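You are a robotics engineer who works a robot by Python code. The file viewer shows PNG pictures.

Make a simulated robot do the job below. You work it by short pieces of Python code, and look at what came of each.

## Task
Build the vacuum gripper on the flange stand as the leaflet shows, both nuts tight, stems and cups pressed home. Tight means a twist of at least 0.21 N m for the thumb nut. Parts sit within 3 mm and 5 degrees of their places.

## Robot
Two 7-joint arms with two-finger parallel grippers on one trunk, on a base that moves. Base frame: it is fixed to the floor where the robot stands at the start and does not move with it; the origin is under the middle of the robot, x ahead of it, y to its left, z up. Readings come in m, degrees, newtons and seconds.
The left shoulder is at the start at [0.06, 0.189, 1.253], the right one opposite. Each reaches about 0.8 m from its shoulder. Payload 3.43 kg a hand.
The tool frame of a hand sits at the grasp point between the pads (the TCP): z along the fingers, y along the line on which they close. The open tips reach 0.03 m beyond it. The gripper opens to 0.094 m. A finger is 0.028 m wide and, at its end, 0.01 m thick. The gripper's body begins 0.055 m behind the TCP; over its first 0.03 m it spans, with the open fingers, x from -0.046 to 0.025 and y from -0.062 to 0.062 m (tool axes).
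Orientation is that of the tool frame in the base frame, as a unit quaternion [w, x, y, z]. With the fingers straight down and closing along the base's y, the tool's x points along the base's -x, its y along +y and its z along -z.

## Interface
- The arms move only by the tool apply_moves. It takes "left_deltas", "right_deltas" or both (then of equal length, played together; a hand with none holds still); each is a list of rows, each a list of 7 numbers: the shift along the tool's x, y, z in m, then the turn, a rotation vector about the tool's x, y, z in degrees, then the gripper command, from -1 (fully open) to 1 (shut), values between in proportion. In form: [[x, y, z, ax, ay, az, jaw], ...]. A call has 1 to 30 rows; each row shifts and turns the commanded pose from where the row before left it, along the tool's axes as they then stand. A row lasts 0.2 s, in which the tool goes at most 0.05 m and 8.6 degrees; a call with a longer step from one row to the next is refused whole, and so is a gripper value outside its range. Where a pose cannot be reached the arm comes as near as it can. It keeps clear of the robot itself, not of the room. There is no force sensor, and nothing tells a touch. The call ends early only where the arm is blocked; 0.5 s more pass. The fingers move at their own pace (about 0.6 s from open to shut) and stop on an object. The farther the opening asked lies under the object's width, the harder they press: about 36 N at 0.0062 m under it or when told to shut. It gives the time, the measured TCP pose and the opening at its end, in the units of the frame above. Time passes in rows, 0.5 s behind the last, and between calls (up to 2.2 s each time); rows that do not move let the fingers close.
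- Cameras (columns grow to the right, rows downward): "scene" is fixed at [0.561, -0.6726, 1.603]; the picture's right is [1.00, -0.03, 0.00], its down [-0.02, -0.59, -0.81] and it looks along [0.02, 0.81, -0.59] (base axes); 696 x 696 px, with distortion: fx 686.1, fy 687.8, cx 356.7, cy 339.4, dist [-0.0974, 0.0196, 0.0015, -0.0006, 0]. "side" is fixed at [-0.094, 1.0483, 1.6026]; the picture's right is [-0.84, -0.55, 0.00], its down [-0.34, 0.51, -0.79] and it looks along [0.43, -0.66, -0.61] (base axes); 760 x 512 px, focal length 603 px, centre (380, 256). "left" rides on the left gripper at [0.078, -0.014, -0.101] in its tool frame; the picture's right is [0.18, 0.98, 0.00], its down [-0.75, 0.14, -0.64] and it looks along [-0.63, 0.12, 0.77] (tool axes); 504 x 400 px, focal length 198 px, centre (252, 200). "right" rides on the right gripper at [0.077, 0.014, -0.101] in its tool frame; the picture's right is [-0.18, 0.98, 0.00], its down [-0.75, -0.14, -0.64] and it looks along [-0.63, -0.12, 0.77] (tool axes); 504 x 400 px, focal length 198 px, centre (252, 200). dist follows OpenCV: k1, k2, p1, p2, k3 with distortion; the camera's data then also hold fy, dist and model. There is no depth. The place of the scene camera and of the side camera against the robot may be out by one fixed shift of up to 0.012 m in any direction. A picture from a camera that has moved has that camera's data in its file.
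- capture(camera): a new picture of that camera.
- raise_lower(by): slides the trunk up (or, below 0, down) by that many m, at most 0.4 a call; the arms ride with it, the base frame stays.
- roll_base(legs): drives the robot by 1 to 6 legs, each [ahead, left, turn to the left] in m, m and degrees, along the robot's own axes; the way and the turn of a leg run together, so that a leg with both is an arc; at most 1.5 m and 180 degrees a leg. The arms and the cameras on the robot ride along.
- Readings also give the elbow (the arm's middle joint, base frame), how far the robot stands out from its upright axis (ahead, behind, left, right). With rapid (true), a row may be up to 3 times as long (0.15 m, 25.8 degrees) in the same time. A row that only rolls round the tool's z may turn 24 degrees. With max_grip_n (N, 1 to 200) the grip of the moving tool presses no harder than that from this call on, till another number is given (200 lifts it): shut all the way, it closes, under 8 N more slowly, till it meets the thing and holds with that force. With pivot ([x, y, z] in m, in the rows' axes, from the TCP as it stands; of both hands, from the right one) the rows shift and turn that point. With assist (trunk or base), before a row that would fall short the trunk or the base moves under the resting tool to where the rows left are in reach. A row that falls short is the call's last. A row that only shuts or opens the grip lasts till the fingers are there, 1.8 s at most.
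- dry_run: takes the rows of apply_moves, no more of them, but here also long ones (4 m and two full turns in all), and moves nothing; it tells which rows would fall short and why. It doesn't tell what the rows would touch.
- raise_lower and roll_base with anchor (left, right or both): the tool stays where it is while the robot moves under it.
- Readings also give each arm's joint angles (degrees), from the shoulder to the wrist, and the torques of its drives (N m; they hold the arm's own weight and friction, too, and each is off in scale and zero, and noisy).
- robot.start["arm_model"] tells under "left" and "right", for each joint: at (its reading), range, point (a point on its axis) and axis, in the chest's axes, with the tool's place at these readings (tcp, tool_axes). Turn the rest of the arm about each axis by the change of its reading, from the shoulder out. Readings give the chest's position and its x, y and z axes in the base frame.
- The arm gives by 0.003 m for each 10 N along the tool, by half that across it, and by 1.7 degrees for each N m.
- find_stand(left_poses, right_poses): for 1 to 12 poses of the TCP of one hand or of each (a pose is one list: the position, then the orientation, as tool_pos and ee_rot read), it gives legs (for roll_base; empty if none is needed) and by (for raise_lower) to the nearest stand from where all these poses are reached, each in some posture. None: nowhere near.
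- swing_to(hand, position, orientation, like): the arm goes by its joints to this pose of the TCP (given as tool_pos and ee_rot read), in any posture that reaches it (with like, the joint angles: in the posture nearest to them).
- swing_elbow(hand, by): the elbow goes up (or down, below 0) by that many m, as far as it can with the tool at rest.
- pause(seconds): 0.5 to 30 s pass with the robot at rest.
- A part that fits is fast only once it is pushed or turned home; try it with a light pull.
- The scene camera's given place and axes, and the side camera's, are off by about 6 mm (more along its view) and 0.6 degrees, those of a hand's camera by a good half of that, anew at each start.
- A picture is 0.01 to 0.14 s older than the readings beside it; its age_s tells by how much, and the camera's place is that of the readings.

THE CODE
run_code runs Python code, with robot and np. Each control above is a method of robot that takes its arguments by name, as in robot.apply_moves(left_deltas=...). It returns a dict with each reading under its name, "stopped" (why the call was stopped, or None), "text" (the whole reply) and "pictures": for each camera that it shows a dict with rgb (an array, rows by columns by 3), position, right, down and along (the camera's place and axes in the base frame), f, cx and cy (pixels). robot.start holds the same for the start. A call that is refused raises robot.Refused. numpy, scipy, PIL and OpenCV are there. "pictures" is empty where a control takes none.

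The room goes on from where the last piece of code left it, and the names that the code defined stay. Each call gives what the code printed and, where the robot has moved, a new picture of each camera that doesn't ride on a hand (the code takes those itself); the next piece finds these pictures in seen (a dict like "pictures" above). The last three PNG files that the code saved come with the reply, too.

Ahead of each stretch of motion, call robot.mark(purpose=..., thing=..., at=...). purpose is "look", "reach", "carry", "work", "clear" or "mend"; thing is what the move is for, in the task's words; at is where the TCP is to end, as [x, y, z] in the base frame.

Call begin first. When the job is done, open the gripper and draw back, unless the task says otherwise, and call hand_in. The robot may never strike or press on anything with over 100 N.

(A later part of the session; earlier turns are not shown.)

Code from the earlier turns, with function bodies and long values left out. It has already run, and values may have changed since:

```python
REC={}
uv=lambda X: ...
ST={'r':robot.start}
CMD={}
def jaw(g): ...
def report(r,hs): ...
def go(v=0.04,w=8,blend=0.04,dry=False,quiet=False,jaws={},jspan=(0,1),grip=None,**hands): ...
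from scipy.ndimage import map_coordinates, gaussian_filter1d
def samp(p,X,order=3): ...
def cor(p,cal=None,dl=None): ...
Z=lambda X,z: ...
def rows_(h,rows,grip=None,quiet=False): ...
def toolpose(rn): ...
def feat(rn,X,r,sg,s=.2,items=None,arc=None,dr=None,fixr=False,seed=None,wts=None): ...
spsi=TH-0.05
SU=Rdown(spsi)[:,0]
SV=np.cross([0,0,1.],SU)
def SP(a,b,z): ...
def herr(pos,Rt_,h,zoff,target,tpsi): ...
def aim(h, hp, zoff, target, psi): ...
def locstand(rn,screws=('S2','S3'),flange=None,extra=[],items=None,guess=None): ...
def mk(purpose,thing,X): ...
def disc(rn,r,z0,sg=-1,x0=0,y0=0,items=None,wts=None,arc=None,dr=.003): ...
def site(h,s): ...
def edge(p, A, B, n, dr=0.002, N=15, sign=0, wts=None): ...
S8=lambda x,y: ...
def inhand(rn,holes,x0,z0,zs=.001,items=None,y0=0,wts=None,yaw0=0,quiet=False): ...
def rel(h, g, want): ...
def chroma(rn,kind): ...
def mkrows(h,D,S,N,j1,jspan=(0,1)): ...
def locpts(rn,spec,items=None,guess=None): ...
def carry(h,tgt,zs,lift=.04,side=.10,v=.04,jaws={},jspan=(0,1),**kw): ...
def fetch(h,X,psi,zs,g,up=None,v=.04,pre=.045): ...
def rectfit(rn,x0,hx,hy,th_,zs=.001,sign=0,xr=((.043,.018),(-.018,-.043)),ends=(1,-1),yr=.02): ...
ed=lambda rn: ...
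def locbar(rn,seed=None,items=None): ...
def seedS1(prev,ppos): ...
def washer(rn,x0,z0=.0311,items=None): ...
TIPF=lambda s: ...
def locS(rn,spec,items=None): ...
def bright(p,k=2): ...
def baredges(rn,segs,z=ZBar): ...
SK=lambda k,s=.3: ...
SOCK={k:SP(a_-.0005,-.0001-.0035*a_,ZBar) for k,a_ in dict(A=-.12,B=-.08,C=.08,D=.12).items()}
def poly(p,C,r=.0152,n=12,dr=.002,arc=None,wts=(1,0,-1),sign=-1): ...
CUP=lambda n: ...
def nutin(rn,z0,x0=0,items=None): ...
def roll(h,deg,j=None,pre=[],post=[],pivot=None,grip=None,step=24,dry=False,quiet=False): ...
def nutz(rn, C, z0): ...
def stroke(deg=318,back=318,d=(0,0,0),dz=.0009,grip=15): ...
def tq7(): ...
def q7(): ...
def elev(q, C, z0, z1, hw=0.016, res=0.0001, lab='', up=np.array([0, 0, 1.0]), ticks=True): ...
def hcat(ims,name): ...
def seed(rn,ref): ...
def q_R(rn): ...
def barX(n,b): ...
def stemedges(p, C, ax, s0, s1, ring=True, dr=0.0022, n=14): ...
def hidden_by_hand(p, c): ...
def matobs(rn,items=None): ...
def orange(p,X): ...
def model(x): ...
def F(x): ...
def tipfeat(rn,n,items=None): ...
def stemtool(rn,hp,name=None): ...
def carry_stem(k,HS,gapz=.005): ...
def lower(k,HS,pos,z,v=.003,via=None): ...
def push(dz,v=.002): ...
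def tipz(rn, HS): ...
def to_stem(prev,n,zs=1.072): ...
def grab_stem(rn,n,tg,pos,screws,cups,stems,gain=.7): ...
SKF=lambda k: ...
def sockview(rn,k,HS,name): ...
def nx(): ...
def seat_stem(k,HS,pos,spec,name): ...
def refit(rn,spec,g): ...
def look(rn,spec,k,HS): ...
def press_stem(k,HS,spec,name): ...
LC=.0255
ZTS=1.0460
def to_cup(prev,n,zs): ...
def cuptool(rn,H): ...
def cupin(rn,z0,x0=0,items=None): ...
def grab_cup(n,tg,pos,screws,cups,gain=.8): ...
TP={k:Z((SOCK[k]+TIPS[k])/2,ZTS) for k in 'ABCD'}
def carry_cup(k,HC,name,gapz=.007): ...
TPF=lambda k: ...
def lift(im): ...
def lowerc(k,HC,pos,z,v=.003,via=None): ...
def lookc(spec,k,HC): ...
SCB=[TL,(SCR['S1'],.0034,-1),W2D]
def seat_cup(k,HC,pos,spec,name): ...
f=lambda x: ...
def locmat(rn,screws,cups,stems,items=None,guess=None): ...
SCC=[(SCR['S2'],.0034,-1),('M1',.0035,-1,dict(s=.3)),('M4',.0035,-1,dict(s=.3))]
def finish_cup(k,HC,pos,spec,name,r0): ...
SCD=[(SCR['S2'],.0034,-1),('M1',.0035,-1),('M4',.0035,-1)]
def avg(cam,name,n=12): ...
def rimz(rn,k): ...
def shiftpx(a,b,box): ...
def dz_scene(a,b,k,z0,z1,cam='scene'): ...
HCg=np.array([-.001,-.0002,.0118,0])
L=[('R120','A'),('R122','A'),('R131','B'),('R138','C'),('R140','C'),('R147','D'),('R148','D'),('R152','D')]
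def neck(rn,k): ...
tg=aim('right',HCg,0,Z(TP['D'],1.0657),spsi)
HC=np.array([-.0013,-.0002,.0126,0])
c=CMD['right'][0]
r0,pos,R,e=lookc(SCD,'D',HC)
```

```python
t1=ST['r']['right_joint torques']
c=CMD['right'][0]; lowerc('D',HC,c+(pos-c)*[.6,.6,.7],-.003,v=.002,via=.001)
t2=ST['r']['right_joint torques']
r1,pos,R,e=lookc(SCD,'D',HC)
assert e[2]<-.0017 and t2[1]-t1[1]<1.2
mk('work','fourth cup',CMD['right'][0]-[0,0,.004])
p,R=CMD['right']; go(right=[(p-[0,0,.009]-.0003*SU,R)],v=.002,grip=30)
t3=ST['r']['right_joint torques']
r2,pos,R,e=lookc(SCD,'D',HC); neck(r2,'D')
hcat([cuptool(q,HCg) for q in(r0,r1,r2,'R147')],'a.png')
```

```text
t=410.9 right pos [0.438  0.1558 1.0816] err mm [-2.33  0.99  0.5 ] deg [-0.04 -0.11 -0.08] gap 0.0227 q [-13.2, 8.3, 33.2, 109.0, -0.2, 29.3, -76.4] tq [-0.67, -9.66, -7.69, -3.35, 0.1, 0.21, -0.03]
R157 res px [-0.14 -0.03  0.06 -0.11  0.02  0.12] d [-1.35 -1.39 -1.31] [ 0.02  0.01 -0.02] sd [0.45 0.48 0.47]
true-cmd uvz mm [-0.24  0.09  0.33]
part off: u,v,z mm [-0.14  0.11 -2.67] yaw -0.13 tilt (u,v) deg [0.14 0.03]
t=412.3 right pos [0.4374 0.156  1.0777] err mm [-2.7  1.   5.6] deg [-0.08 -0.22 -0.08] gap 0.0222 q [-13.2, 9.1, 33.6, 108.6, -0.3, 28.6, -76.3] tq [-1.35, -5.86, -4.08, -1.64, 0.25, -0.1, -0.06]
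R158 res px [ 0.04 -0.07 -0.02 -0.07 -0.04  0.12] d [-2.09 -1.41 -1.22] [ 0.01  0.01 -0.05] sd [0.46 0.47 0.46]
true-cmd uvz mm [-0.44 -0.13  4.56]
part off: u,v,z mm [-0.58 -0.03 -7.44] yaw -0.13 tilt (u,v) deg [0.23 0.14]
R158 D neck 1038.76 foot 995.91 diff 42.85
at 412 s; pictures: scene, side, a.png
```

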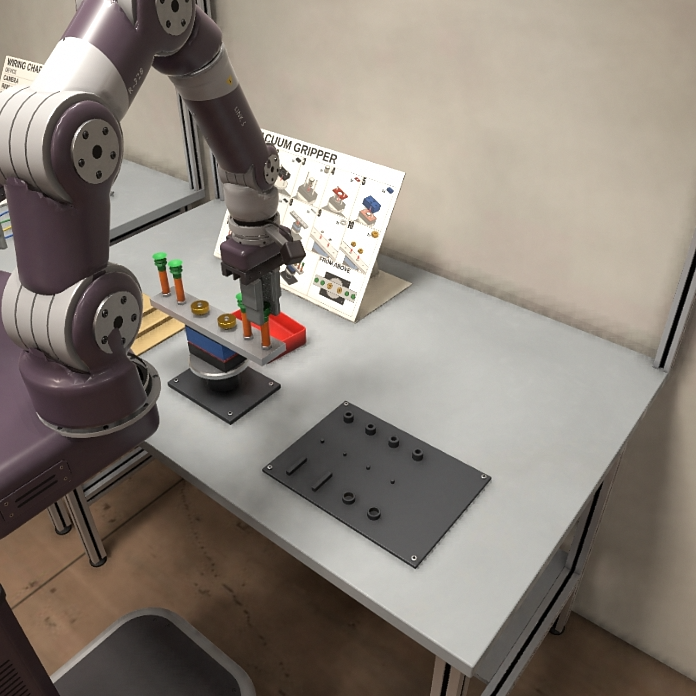

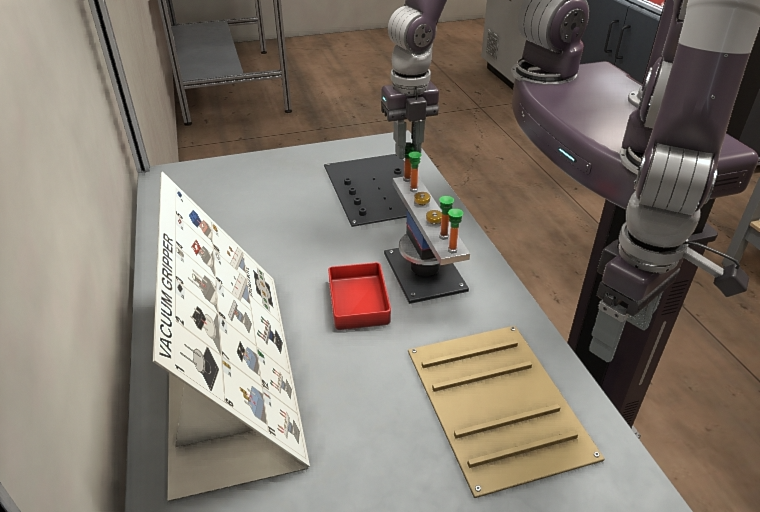

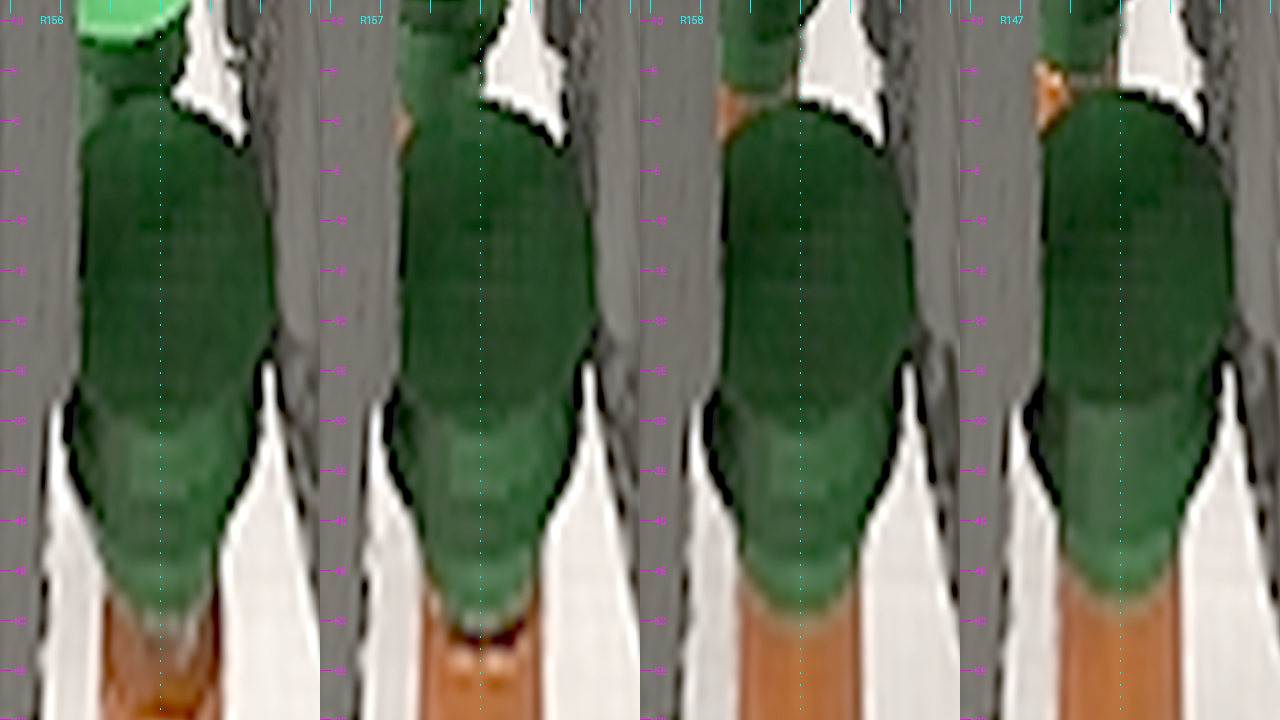

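```python
push(-.0062,v=.003)
for i in range(2):
    r=robot.pause(seconds=.5); ST['r']=r; report(r,['right'])
r3,pos,R,e=lookc(SCD,'D',HC); neck(r3,'D')
print('free',t1,t2)
hcat([cuptool(q,HCg) for q in('R155',r2,r3)],'a.png')
```

```text
t=413.1 right pos [0.4374 0.156  1.0777] err mm [-2.7  1.  -0.6] deg [-0.04 -0.11 -0.08] gap 0.0222 q [-13.3, 8.8, 33.6, 108.9, -0.2, 28.6, -76.3] tq [-0.67, -11.03, -9.11, -3.71, 0.04, 0.46, -0.03]
t=413.6 right pos [0.4374 0.156  1.0777] err mm [-2.7  1.  -0.6] deg [-0.04 -0.11 -0.08] gap 0.0222 q [-13.3, 8.8, 33.7, 108.9, -0.2, 28.5, -76.3] tq [-0.8, -10.7, -9.21, -3.93, 0.06, 0.42, -0.02]
t=414.1 right pos [0.4374 0.156  1.0777] err mm [-2.7  1.  -0.6] deg [-0.04 -0.11 -0.08] gap 0.0222 q [-13.3, 8.8, 33.7, 108.9, -0.2, 28.5, -76.3] tq [-0.66, -10.68, -9.29, -4.03, 0.08, 0.44, -0.04]
R159 res px [ 0.03 -0.06 -0.   -0.01 -0.05  0.04] d [-2.24 -1.42 -1.21] [ 0.01 -0.   -0.02] sd [0.45 0.47 0.46]
true-cmd uvz mm [-0.34  0.06 -1.54]
part off: u,v,z mm [-0.55  0.15 -7.34] yaw -0.15 tilt (u,v) deg [0.14 0.12]
R159 D neck 1038.76 foot 995.35 diff 43.41
free [-0.68, -9.52, -8.7, -4.17, 0.18, 0.07, -0.08] [-0.67, -9.66, -7.69, -3.35, 0.1, 0.21, -0.03]
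at 414 s; pictures: scene, side, a.png
```

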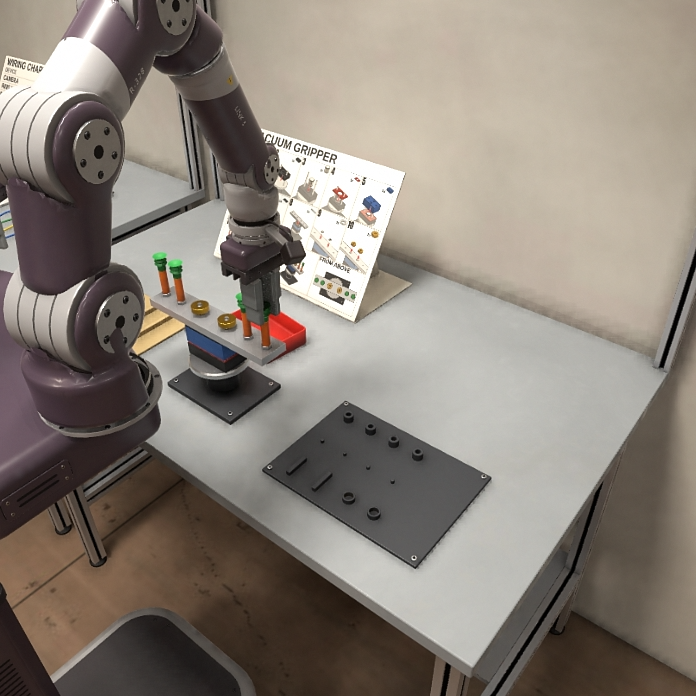

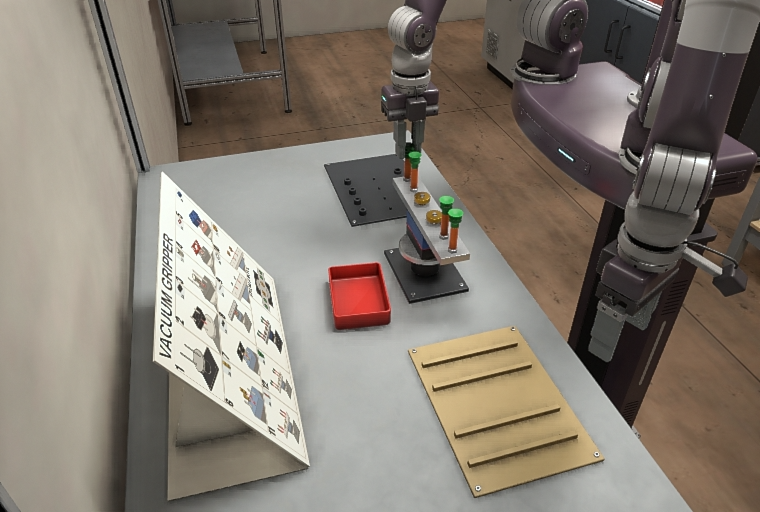

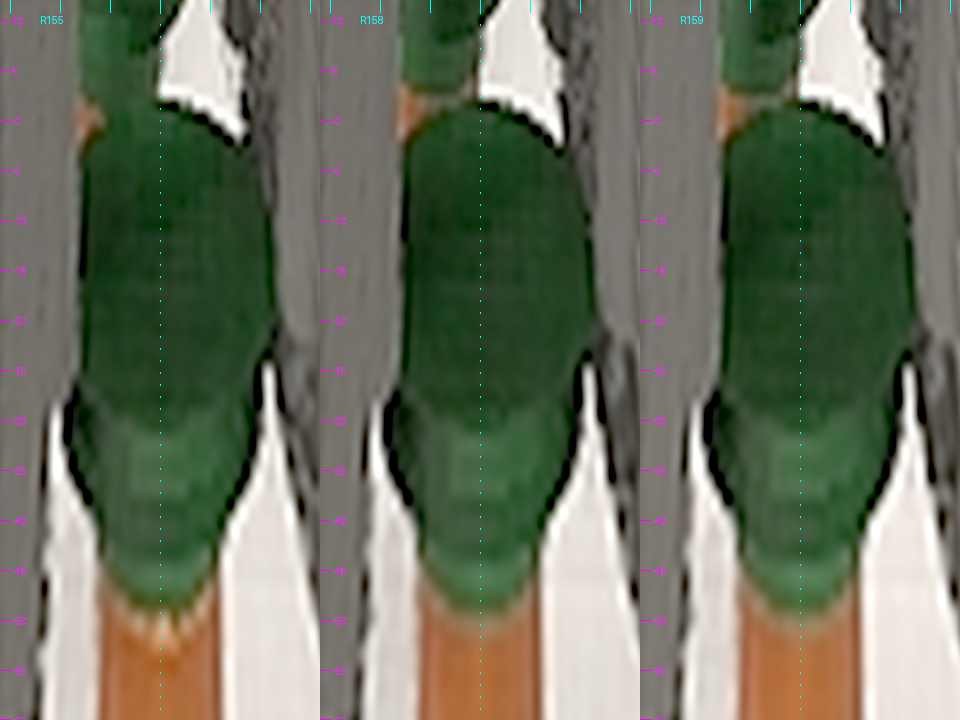

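```python
push(.0024,v=.003)
mk('clear','fourth cup',Z(CMD['right'][0],1.105))
rows_('right',[[0,0,0,0,0,0,jaw(.040)]])
r4,pos,R,e=lookc(SCD,'D',HC); neck(r4,'D')
hcat([cuptool(q,HCg) for q in('R153',r3,r4)],'a.png')
hcat([lift(elev(cor(REC[q]),SOCK['C'],1.015,1.075,lab=q+'C',hw=.014,res=.00008)) for q in('R148',r4)],'b.png')
```

```text
t=414.5 right pos [0.4374 0.1559 1.0777] err mm [-2.7  0.9  1.8] deg [ 0.07 -0.15 -0.08] gap 0.0222 q [-13.3, 8.9, 33.7, 108.8, -0.2, 28.4, -76.3] tq [-0.74, -8.56, -7.45, -3.35, 0.03, 0.28, 0.02]
t=415.1 right pos [0.4376 0.1551 1.0758] err mm [-2.5  0.1 -0.1] deg [-0.08 -0.22 -0.08] gap 0.04 q [-13.3, 8.9, 33.7, 108.8, -0.4, 28.4, -76.2] tq [-0.94, -9.53, -8.58, -4.22, 0.13, 0.01, -0.02]
R160 res px [-0.12  0.06  0.01 -0.14  0.07  0.09] d [-0.75 -0.48 -0.63] [ 0.01  0.01 -0.02] sd [0.44 0.47 0.46]
true-cmd uvz mm [ 0.01 -0.84 -0.07]
part off: u,v,z mm [-0.15 -0.76 -8.28] yaw -0.11 tilt (u,v) deg [0.21 0.12]
R160 D neck 1038.83 foot 994.86 diff 43.97
at 415 s; pictures: scene, side, a.png, b.png
```

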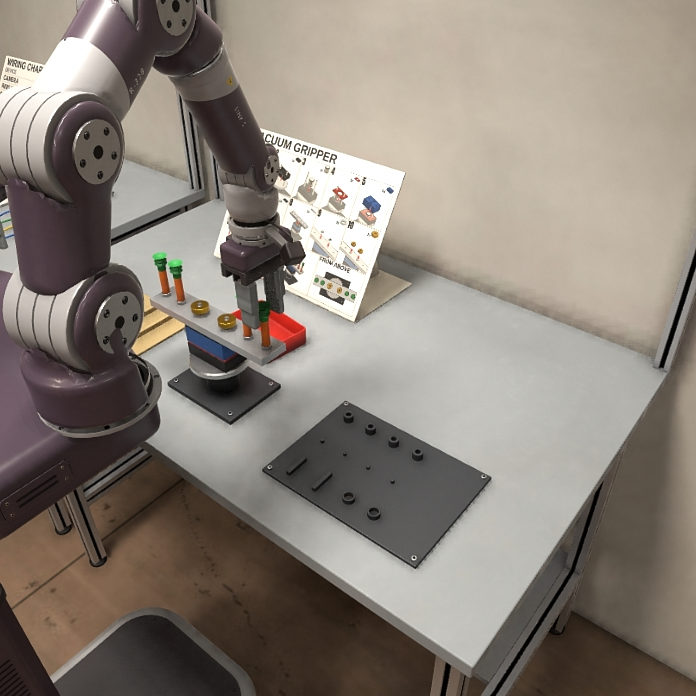

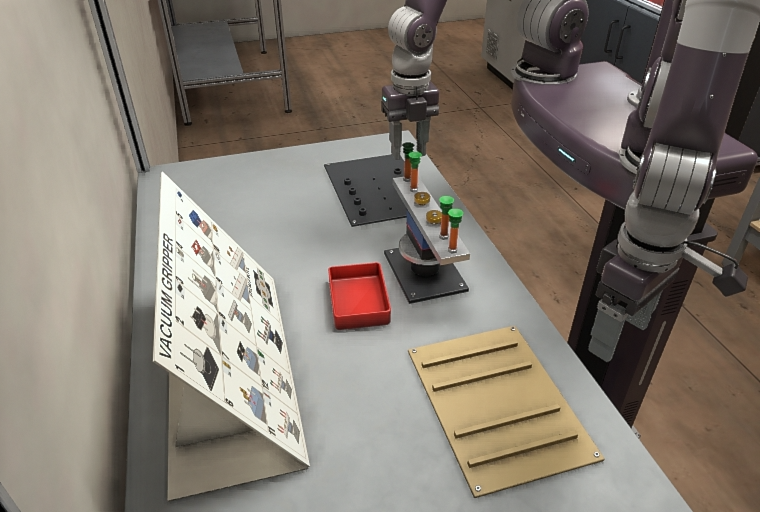

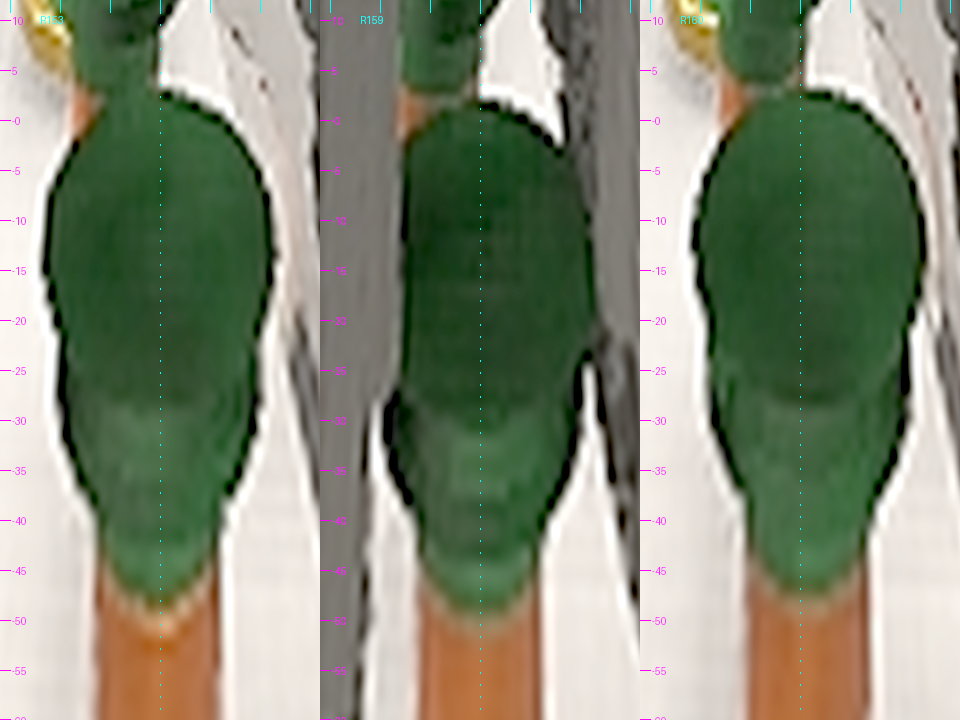

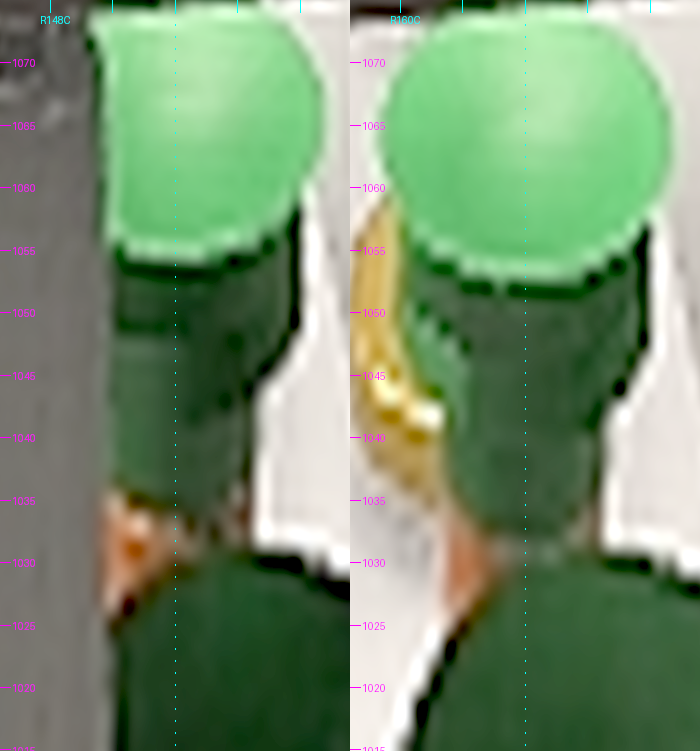

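```python
c=CMD['right'][0]; CMD['right']=(c+(pos-c)*[.5,.5,.5],CMD['right'][1])
HC=np.array([-.001,-.0002,.0118,0])
tg=aim('right',HC,LC,TP['C']-[0,0,.0070],spsi)
mk('reach','third cup',tg[0])
go(right=[tg],v=.012)
SC2=SCC+[(Z(TP['D'],1.0646),.012,-1,dict(wts=(-1,1,0),dr=.002,s=.3,fixr=True,arc=[(spsi+85,spsi+275)]))]
r0,pos,R,e=lookc(SC2,'C',HC); neck(r0,'C'); t1=ST['r']['right_joint torques']
hcat([cuptool(q,HC) for q in('R139','R160',r0)],'a.png')
```

```text
t=416.6 right pos [0.4082 0.1823 1.0764] err mm [-1.3   1.87  0.1 ] deg [-0.12 -0.32 -0.08] gap 0.04 q [-20.0, 10.9, 32.9, 106.3, -0.5, 29.8, -69.4] tq [-0.64, -10.29, -8.69, -4.12, 0.22, -0.03, -0.07]
R161 res px [-0.04  0.05 -0.13  0.06  0.09 -0.09] d [-0.48 -1.3  -0.33] [-0.02 -0.03 -0.02] sd [0.24 0.27 0.62]
true-cmd uvz mm [ 0.31  0.5  -0.49]
part off: u,v,z mm [ 0.53  0.61 -7.49] yaw -0.18 tilt (u,v) deg [0.34 0.16]
R161 C neck 1038.83 foot 1001.3 diff 37.53
at 417 s; pictures: scene, side, a.png
```

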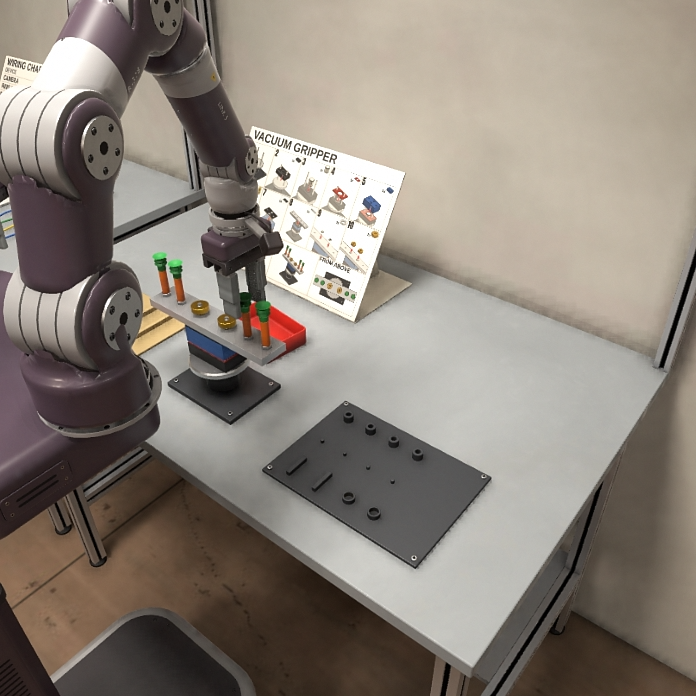

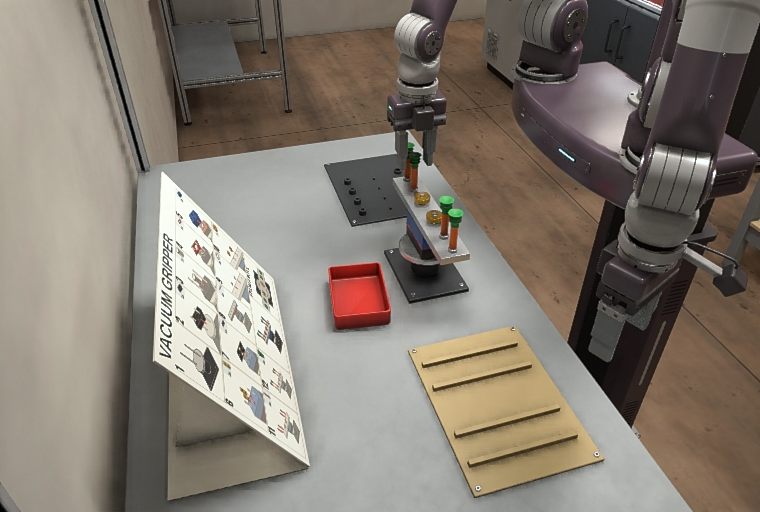

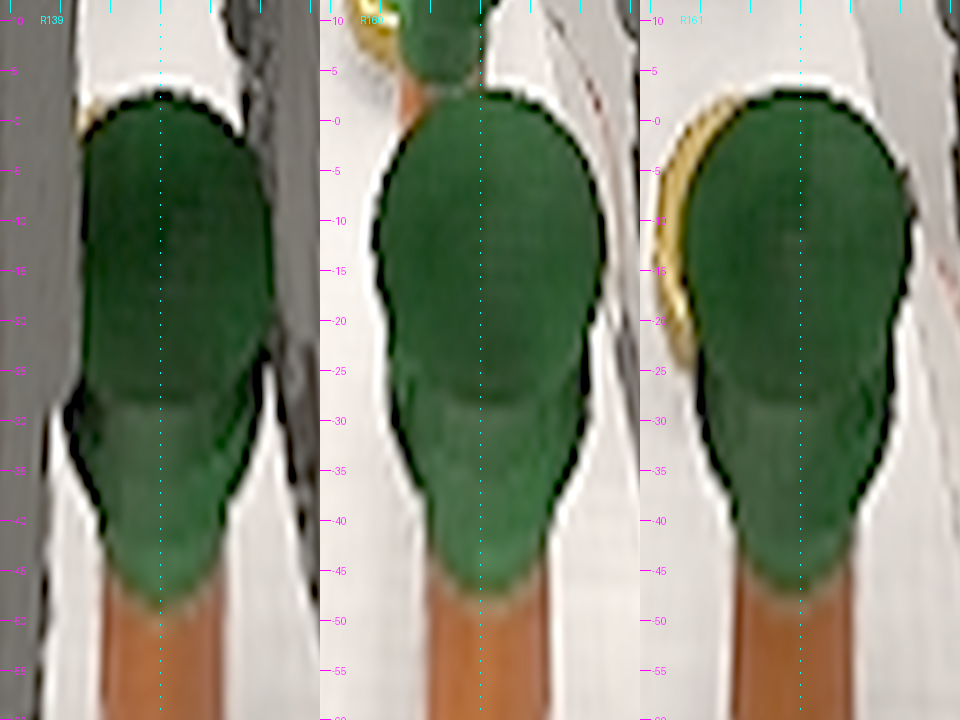

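```python
p,R=CMD['right']
go(right=[(p-.0005*SV-.0003*SU,R)],v=.002,quiet=True)
rows_('right',[[0,0,0,0,0,0,1]],grip=20)
r1,pos1,R1,e=lookc(SC2,'C',HC); neck(r1,'C')
mk('work','third cup',CMD['right'][0])
push(-.0015,v=.002)
for i in range(2):
    r=robot.pause(seconds=.5); ST['r']=r; report(r,['right'])
r2,pos,R,e=lookc(SC2,'C',HC); neck(r2,'C')
print('free',t1)
hcat([cuptool(q,HC) for q in(r0,r1,r2)],'a.png')
```

```text
t=418.9 right pos [0.4073 0.1817 1.0773] err mm [-1.66  1.46  1.  ] deg [-0.08 -0.22 -0.08] gap 0.0225 q [-20.0, 10.8, 33.0, 106.5, -0.4, 29.6, -69.4] tq [-0.86, -10.13, -8.45, -3.68, 0.12, 0.34, 0.0]
R162 res px [ 0.1  -0.01 -0.17  0.19 -0.02 -0.1 ] d [-0.56 -1.2  -0.52] [-0.02  0.02 -0.03] sd [0.23 0.28 0.64]
true-cmd uvz mm [ 0.34  0.4  -0.69]
part off: u,v,z mm [ 0.22 -0.01 -7.7 ] yaw -0.14 tilt (u,v) deg [0.27 0.13]
R162 C neck 1038.76 foot 1001.23 diff 37.53
t=419.6 right pos [0.4057 0.1814 1.0789] err mm [-3.26  1.16  1.1 ] deg [-0.01 -0.36 -0.08] gap 0.0225 q [-20.2, 10.5, 32.8, 106.7, -0.6, 29.8, -69.1] tq [-1.4, -10.22, -8.42, -3.63, 0.42, 0.43, -0.07]
t=420.1 right pos [0.4059 0.1814 1.079 ] err mm [-3.06  1.16  1.2 ] deg [-0.08 -0.22 -0.08] gap 0.0225 q [-20.1, 10.5, 32.8, 106.6, -0.5, 30.0, -69.3] tq [-0.98, -9.98, -8.19, -3.58, 0.24, 0.26, -0.06]
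t=420.6 right pos [0.4059 0.1813 1.079 ] err mm [-3.06  1.06  1.2 ] deg [-0.08 -0.22 -0.08] gap 0.0225 q [-20.1, 10.5, 32.8, 106.6, -0.5, 30.0, -69.3] tq [-0.98, -9.89, -8.19, -3.55, 0.21, 0.3, -0.02]
R163 res px [-0.    0.11 -0.1  -0.02  0.04 -0.11] d [-0.63 -2.13 -1.82] [-0.02 -0.02 -0.  ] sd [0.24 0.28 0.63]
true-cmd uvz mm [ 0.29 -0.05  0.01]
part off: u,v,z mm [ 0.17 -0.43 -5.49] yaw -0.09 tilt (u,v) deg [0.28 0.19]
R163 C neck 1040.65 foot 1001.3 diff 39.35
free [-0.64, -10.29, -8.69, -4.12, 0.22, -0.03, -0.07]
at 421 s; pictures: scene, side, a.png
```

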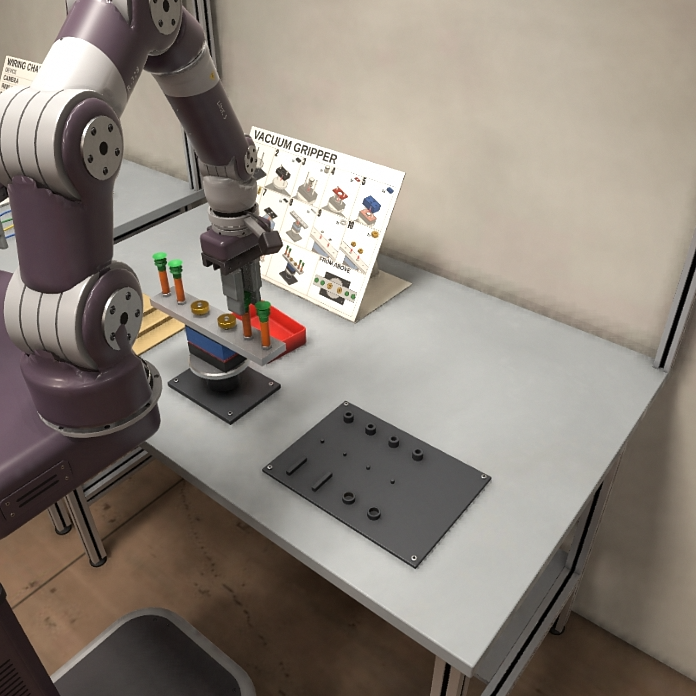

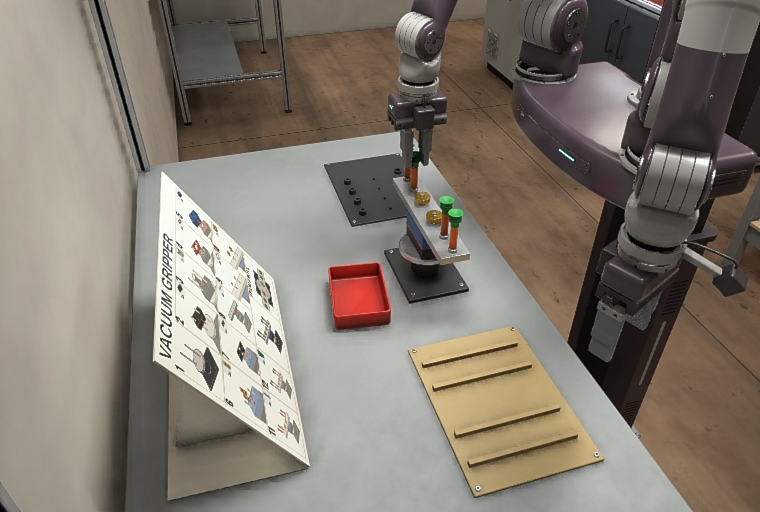

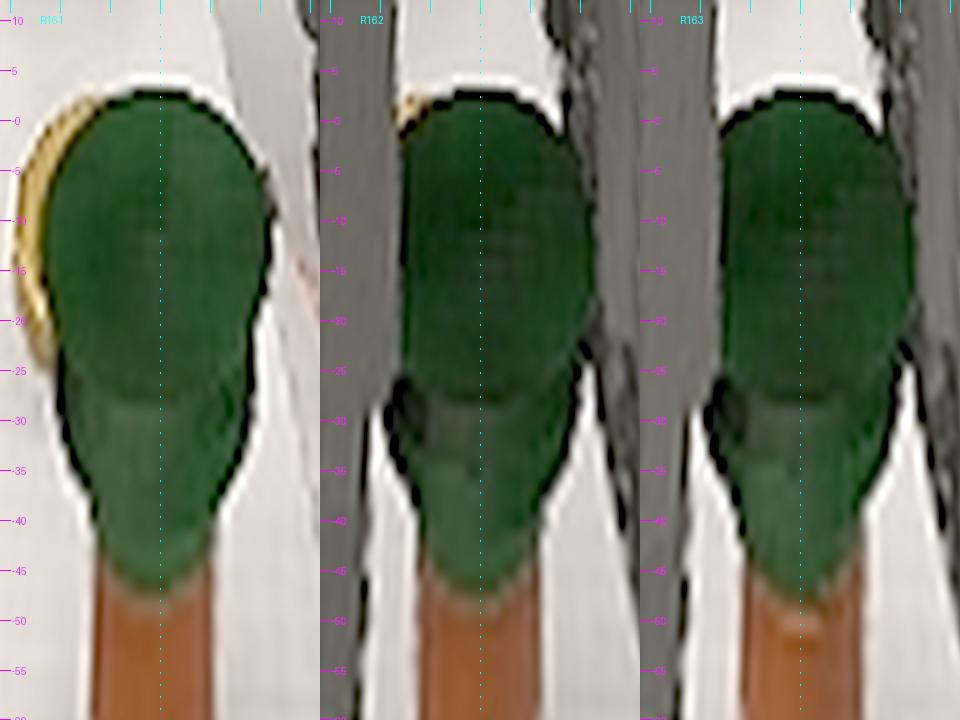

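```python
HC=np.array([-.0012,-.00015,.0115,0])
mk('mend','third cup',CMD['right'][0]+[0,0,.009])
c=CMD['right'][0]; lowerc('C',HC,c+(pos-c)*[.5,.5,1],.004,v=.003)
r0,pos,R,e=lookc(SC2,'C',HC)
def repress(k,HC,pos,spec,name,r0):
    t1=ST['r']['right_joint torques']
    c=CMD['right'][0]; lowerc(k,HC,c+(pos-c)*[.6,.6,.7],-.003,v=.002,via=.001)
    t2=ST['r']['right_joint torques']
    r1,pos,R,e=lookc(spec,k,HC)
    if not(e[2]<-.0015 and t2[1]-t1[1]<1.2): print('not on'); hcat([cuptool(q,HC) for q in(r0,r1)],'a.png'); return
    mk('work',name,CMD['right'][0]-[0,0,.004])
    p,R=CMD['right']; go(right=[(p-[0,0,.009],R)],v=.002,grip=30)
    t3=ST['r']['right_joint torques']
    r2,pos,R,e=lookc(spec,k,HC); n2=neck(r2,k)
    o1=(t3[1]-(t1[1]+t2[1])/2)/.97; o2=(pos-CMD['right'][0])[2]*1000; print('over',o1,o2)
    over=(o1+o2)/2*.001
    push(-(over+.0018),v=.003)
    r=robot.pause(seconds=1.); ST['r']=r; report(r,['right'])
    r3,pos,R,e=lookc(spec,k,HC); n3=neck(r3,k)
    print('free',t1,t2); hcat([cuptool(q,HC) for q in(r0,r1,r2,r3)],'a.png')
if np.linalg.norm(e[:2])<.001: repress('C',HC,pos,SC2,'third cup',r0)
```

```text
t=421.8 right pos [0.4069 0.1814 1.0872] err mm [-2.79  1.06  0.2 ] deg [-0.12 -0.32 -0.08] gap 0.0225 q [-20.1, 9.6, 32.0, 106.8, -0.4, 31.6, -69.4] tq [-1.06, -9.63, -8.53, -4.48, 0.06, -0.06, -0.01]
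R164 res px [ 0.02  0.11 -0.09  0.    0.02 -0.12] d [-0.47 -1.8  -1.65] [-0.02 -0.01 -0.  ] sd [0.25 0.31 0.66]
true-cmd uvz mm [ 0.09 -0.7  -0.35]
part off: u,v,z mm [ 0.29 -0.61  3.64] yaw -0.16 tilt (u,v) deg [0.3  0.12]
t=423.0 right pos [0.4077 0.1814 1.0807] err mm [-1.99  1.06  0.7 ] deg [-0.08 -0.22 -0.08] gap 0.0225 q [-20.0, 10.4, 32.5, 106.5, -0.4, 30.6, -69.4] tq [-0.95, -10.33, -8.52, -4.17, 0.13, -0.07, -0.03]
R165 res px [-0.03 -0.05 -0.07 -0.02  0.04  0.04] d [-1.85 -0.81 -1.86] [ 0.03 -0.02 -0.02] sd [0.24 0.29 0.64]
true-cmd uvz mm [-0.1  -0.07  0.57]
part off: u,v,z mm [ 0.03  0.01 -2.43] yaw -0.1 tilt (u,v) deg [0.2  0.12]
t=424.5 right pos [0.4074 0.1806 1.076 ] err mm [-2.29  0.26  5.  ] deg [-0.01 -0.36 -0.08] gap 0.0223 q [-20.0, 11.0, 32.9, 106.3, -0.6, 29.7, -69.3] tq [-1.3, -5.54, -4.53, -2.07, 0.24, -0.09, 0.01]
R166 res px [-0.   -0.06 -0.12  0.09  0.02 -0.02] d [-3.09 -1.93 -0.97] [ 0.01 -0.01 -0.03] sd [0.23 0.27 0.62]
true-cmd uvz mm [-0.22 -0.21  4.54]
part off: u,v,z mm [-0.01 -0.07 -7.46] yaw -0.1 tilt (u,v) deg [0.33 0.21]
R166 C neck 1038.76 foot 1001.23 diff 37.53
over 4.577319587628867 4.5414563637706795
t=425.3 right pos [0.4075 0.1806 1.076 ] err mm [-2.19  0.26 -1.36] deg [-0.12 -0.32 -0.08] gap 0.0223 q [-20.0, 10.8, 32.9, 106.4, -0.5, 29.8, -69.4] tq [-0.76, -11.52, -9.23, -3.75, 0.19, 0.46, -0.08]
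t=426.3 right pos [0.4075 0.1806 1.0761] err mm [-2.19  0.26 -1.26] deg [-0.12 -0.32 -0.08] gap 0.0223 q [-20.1, 10.8, 32.9, 106.5, -0.5, 29.7, -69.3] tq [-0.86, -11.23, -9.44, -4.16, 0.12, 0.45, -0.03]
R167 res px [ 0.03 -0.02 -0.12  0.1  -0.   -0.06] d [-3.18 -1.88 -0.99] [-0.   -0.01 -0.02] sd [0.23 0.27 0.62]
true-cmd uvz mm [-0.12 -0.17 -1.76]
part off: u,v,z mm [ 0.07 -0.1  -7.4 ] yaw -0.1 tilt (u,v) deg [0.29 0.11]
R167 C neck 1038.76 foot 1001.3 diff 37.46
free [-1.06, -9.63, -8.53, -4.48, 0.06, -0.06, -0.01] [-0.95, -10.33, -8.52, -4.17, 0.13, -0.07, -0.03]
at 426 s; pictures: scene, side, a.png
```

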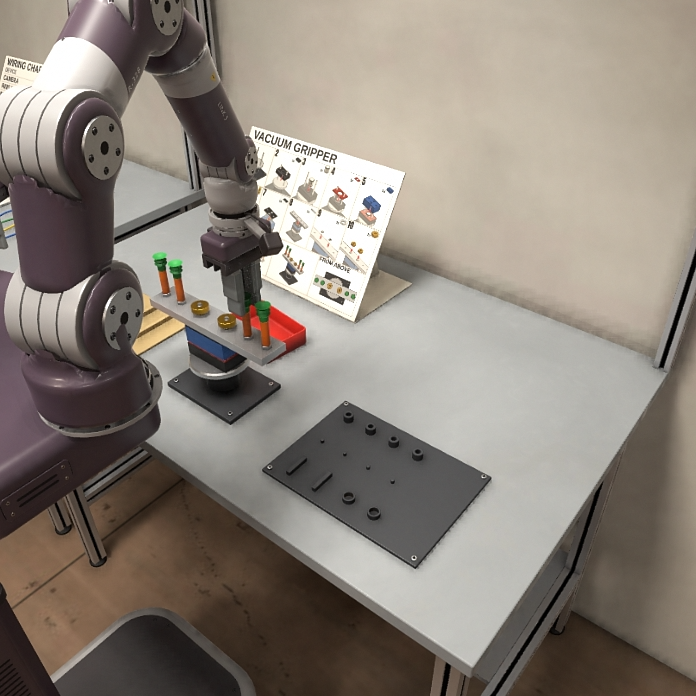

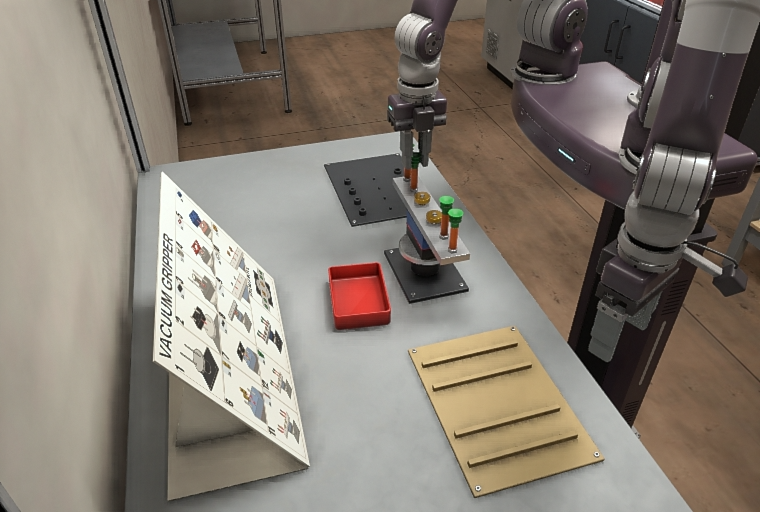

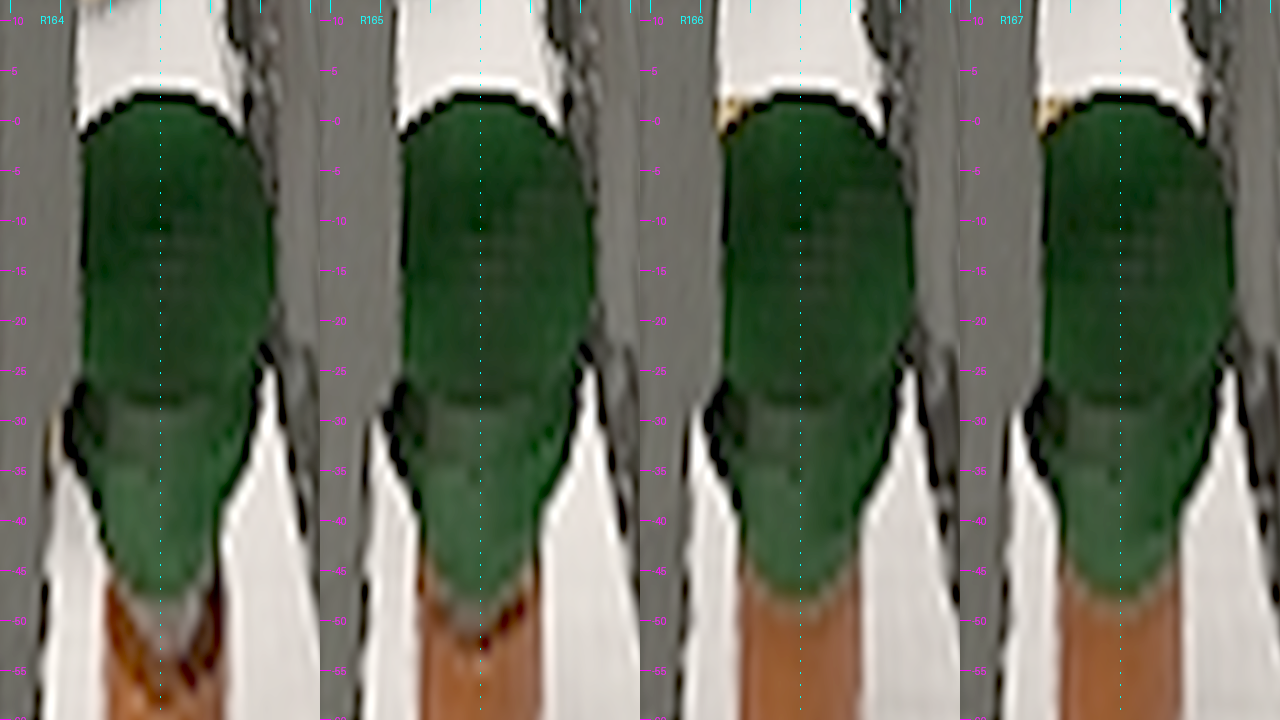

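```python
push(.0024,v=.003)
mk('clear','third cup',CMD['right'][0])
rows_('right',[[0,0,0,0,0,0,jaw(.040)]])
r4,pos,R,e=lookc(SC2,'C',HC); neck(r4,'C'); RC4=r4
assert neck(r4,'C')[0]<1039.5
c=CMD['right'][0]; CMD['right']=(c+(pos-c)*[.5,.5,.5],CMD['right'][1])
HC=np.array([-.001,-.0002,.0118,0])
tg=aim('right',HC,LC,TP['B']-[0,0,.0070],spsi)
mk('reach','second cup',tg[0])
go(right=[tg],v=.025)
r0,pos,R,e=lookc(SCB,'B',HC); neck(r0,'B'); t1=ST['r']['right_joint torques']
hcat([cuptool(q,HC) for q in('R131',RC4,r0)],'a.png')
```

```text
t=426.7 right pos [0.4074 0.1806 1.076 ] err mm [-2.29  0.26  1.04] deg [-0.12 -0.32 -0.08] gap 0.0223 q [-20.1, 10.9, 33.0, 106.4, -0.5, 29.6, -69.3] tq [-0.87, -9.02, -7.55, -3.56, 0.11, 0.23, 0.01]
t=427.5 right pos [0.4069 0.18   1.0756] err mm [-2.79 -0.34  0.64] deg [-0.12 -0.32 -0.08] gap 0.0402 q [-20.1, 10.9, 33.0, 106.4, -0.6, 29.6, -69.2] tq [-0.87, -10.07, -8.74, -4.24, 0.15, 0.01, -0.03]
R168 res px [-0.01  0.02 -0.1  -0.02  0.06 -0.02] d [-0.57 -0.55 -2.01] [ 0.01 -0.02 -0.01] sd [0.23 0.27 0.62]
true-cmd uvz mm [ 0.14 -0.79  0.01]
part off: u,v,z mm [ 0.36 -0.69 -8.04] yaw -0.14 tilt (u,v) deg [0.35 0.15]
R168 C neck 1038.83 foot 1001.23 diff 37.6
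R168 C neck 1038.83 foot 1001.23 diff 37.6
t=429.6 right pos [0.2858 0.2852 1.0769] err mm [-1.23  2.2   0.6 ] deg [-0.04 -0.11 -0.08] gap 0.0402 q [-41.1, 25.3, 26.4, 88.4, -0.2, 39.8, -48.5] tq [-0.64, -13.63, -9.54, -4.55, 0.23, -0.07, -0.05]
R169 res px [-0.05  0.05  0.11 -0.09 -0.06 -0.04] d [-1.51 -1.03 -0.98] [ 0.04  0.01 -0.  ] sd [0.27 0.56 0.89]
true-cmd uvz mm [-0.03  1.25 -0.62]
part off: u,v,z mm [ 0.05  1.38 -7.62] yaw -0.17 tilt (u,v) deg [0.12 0.19]
R169 B neck 1038.2 foot 994.02 diff 44.18
at 430 s; pictures: scene, side, a.png
```

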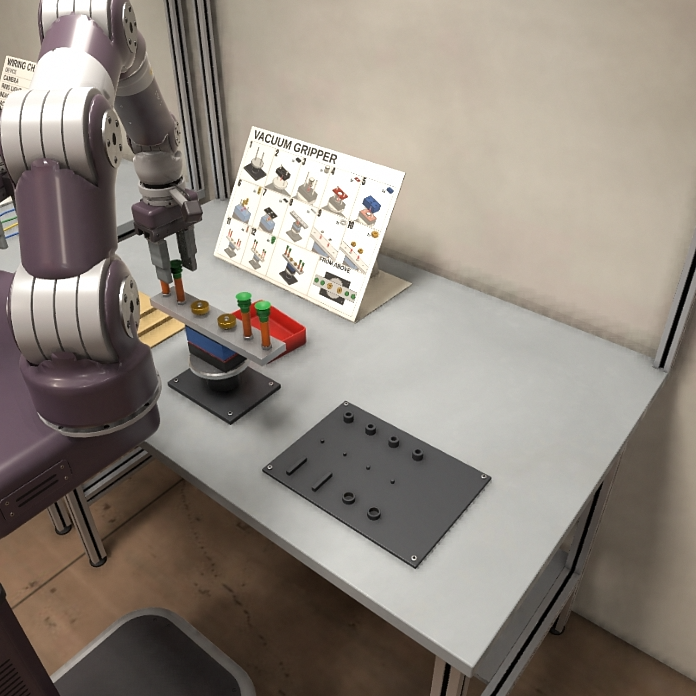

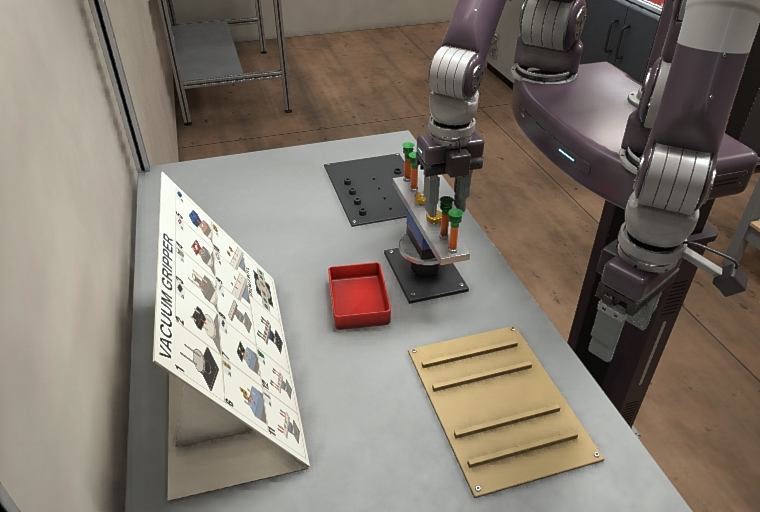

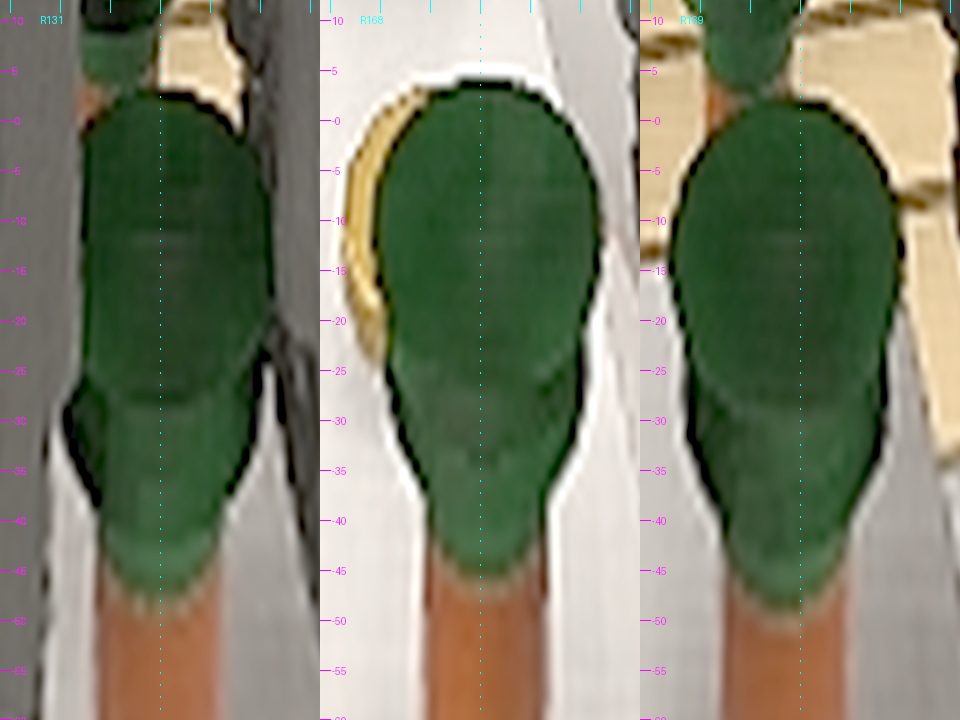

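```python
def pulltest(k,spec,name,pos,e,r0,t1):
    p,R=CMD['right']; go(right=[(p-np.array([e[0],e[1],0])*.75,R)],v=.002,quiet=True)
    ra,pos,R,e=lookc(spec,k,HC)
    if abs(uv(e)[1])>.0006: print('still off'); hcat([cuptool(q,HC) for q in(r0,ra)],'a.png'); return
    rows_('right',[[0,0,0,0,0,0,1]],grip=20)
    r1,pos1,R1,e=lookc(spec,k,HC); neck(r1,k)
    mk('work',name,CMD['right'][0])
    push(-.0015,v=.002)
    r=robot.pause(seconds=1.); ST['r']=r; report(r,['right'])
    r2,pos,R,e=lookc(spec,k,HC); neck(r2,k)
    print('free',t1)
    hcat([cuptool(q,HC) for q in(r0,ra,r1,r2)],'a.png'); return pos
pos=pulltest('B',SCB,'second cup',pos,e-.00025*SV,r0,t1)
```

```text
R170 res px [-0.04 -0.02 -0.01  0.11  0.14 -0.22] d [-1.61 -2.91 -0.28] [ 0.01  0.02 -0.01] sd [0.27 0.57 0.93]
true-cmd uvz mm [ 0.23  1.87 -0.63]
part off: u,v,z mm [ 0.2   1.1  -7.63] yaw -0.23 tilt (u,v) deg [0.   0.11]
still off
at 430 s; pictures: scene, side, a.png
```

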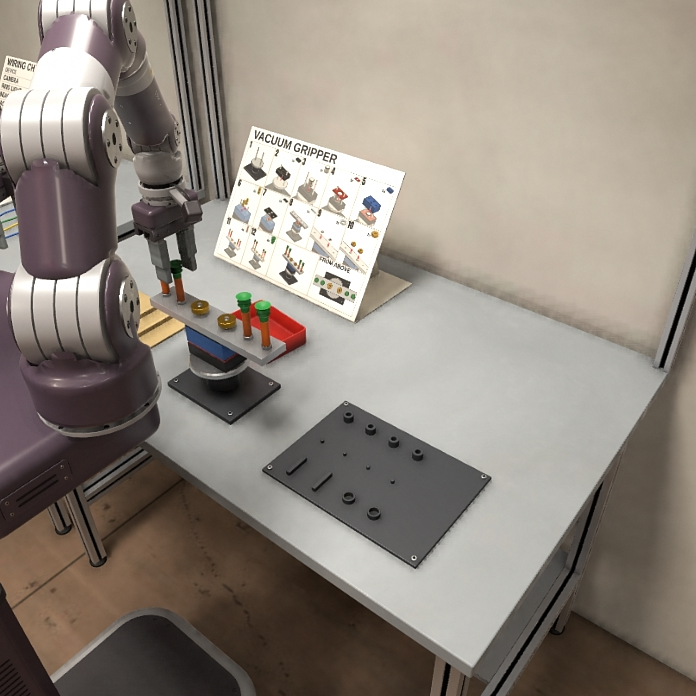

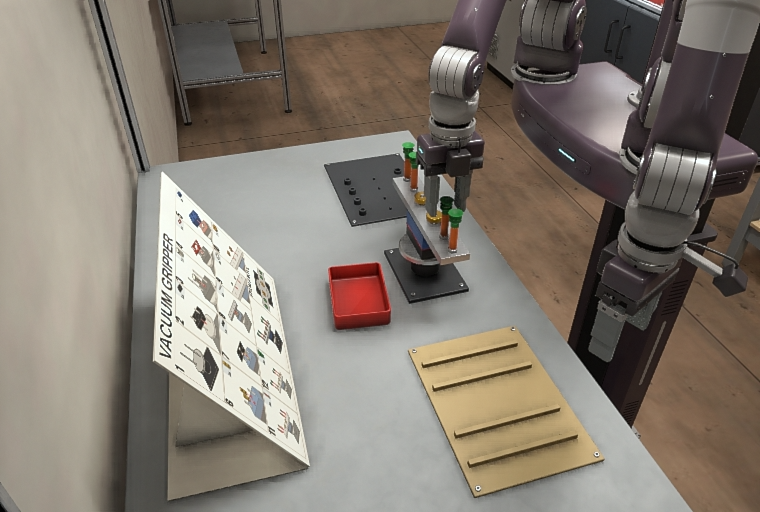

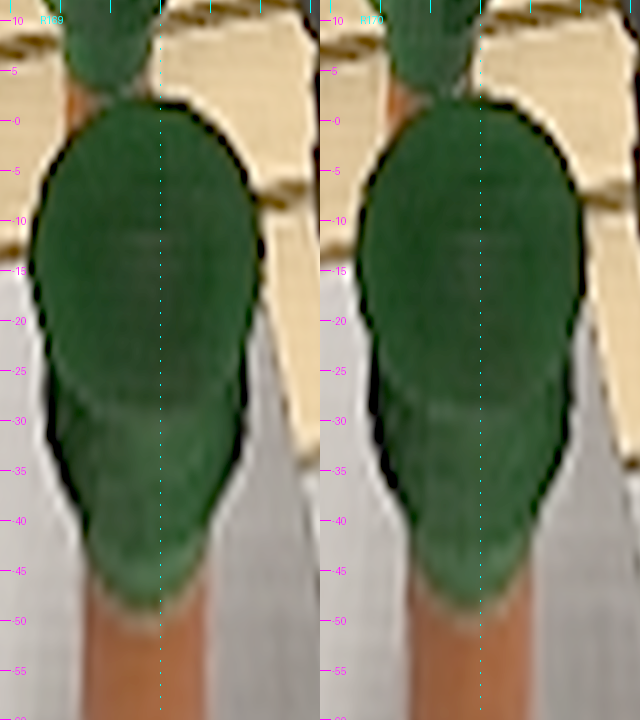

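```python
pos=pulltest('B',SCB,'second cup',None,.00095*SV,'R170',t1)
```

```text
R171 res px [ 0.27 -0.12 -0.51  0.   -0.21  0.53] d [-0.25 -2.62  1.75] [-0.06 -0.17 -0.  ] sd [0.41 0.73 1.24]
true-cmd uvz mm [-0.81  0.46 -3.5 ]
part off: u,v,z mm [ -0.79  -0.94 -10.5 ] yaw -0.3 tilt (u,v) deg [0.1  0.23]
still off
at 430 s; pictures: scene, side, a.png
```

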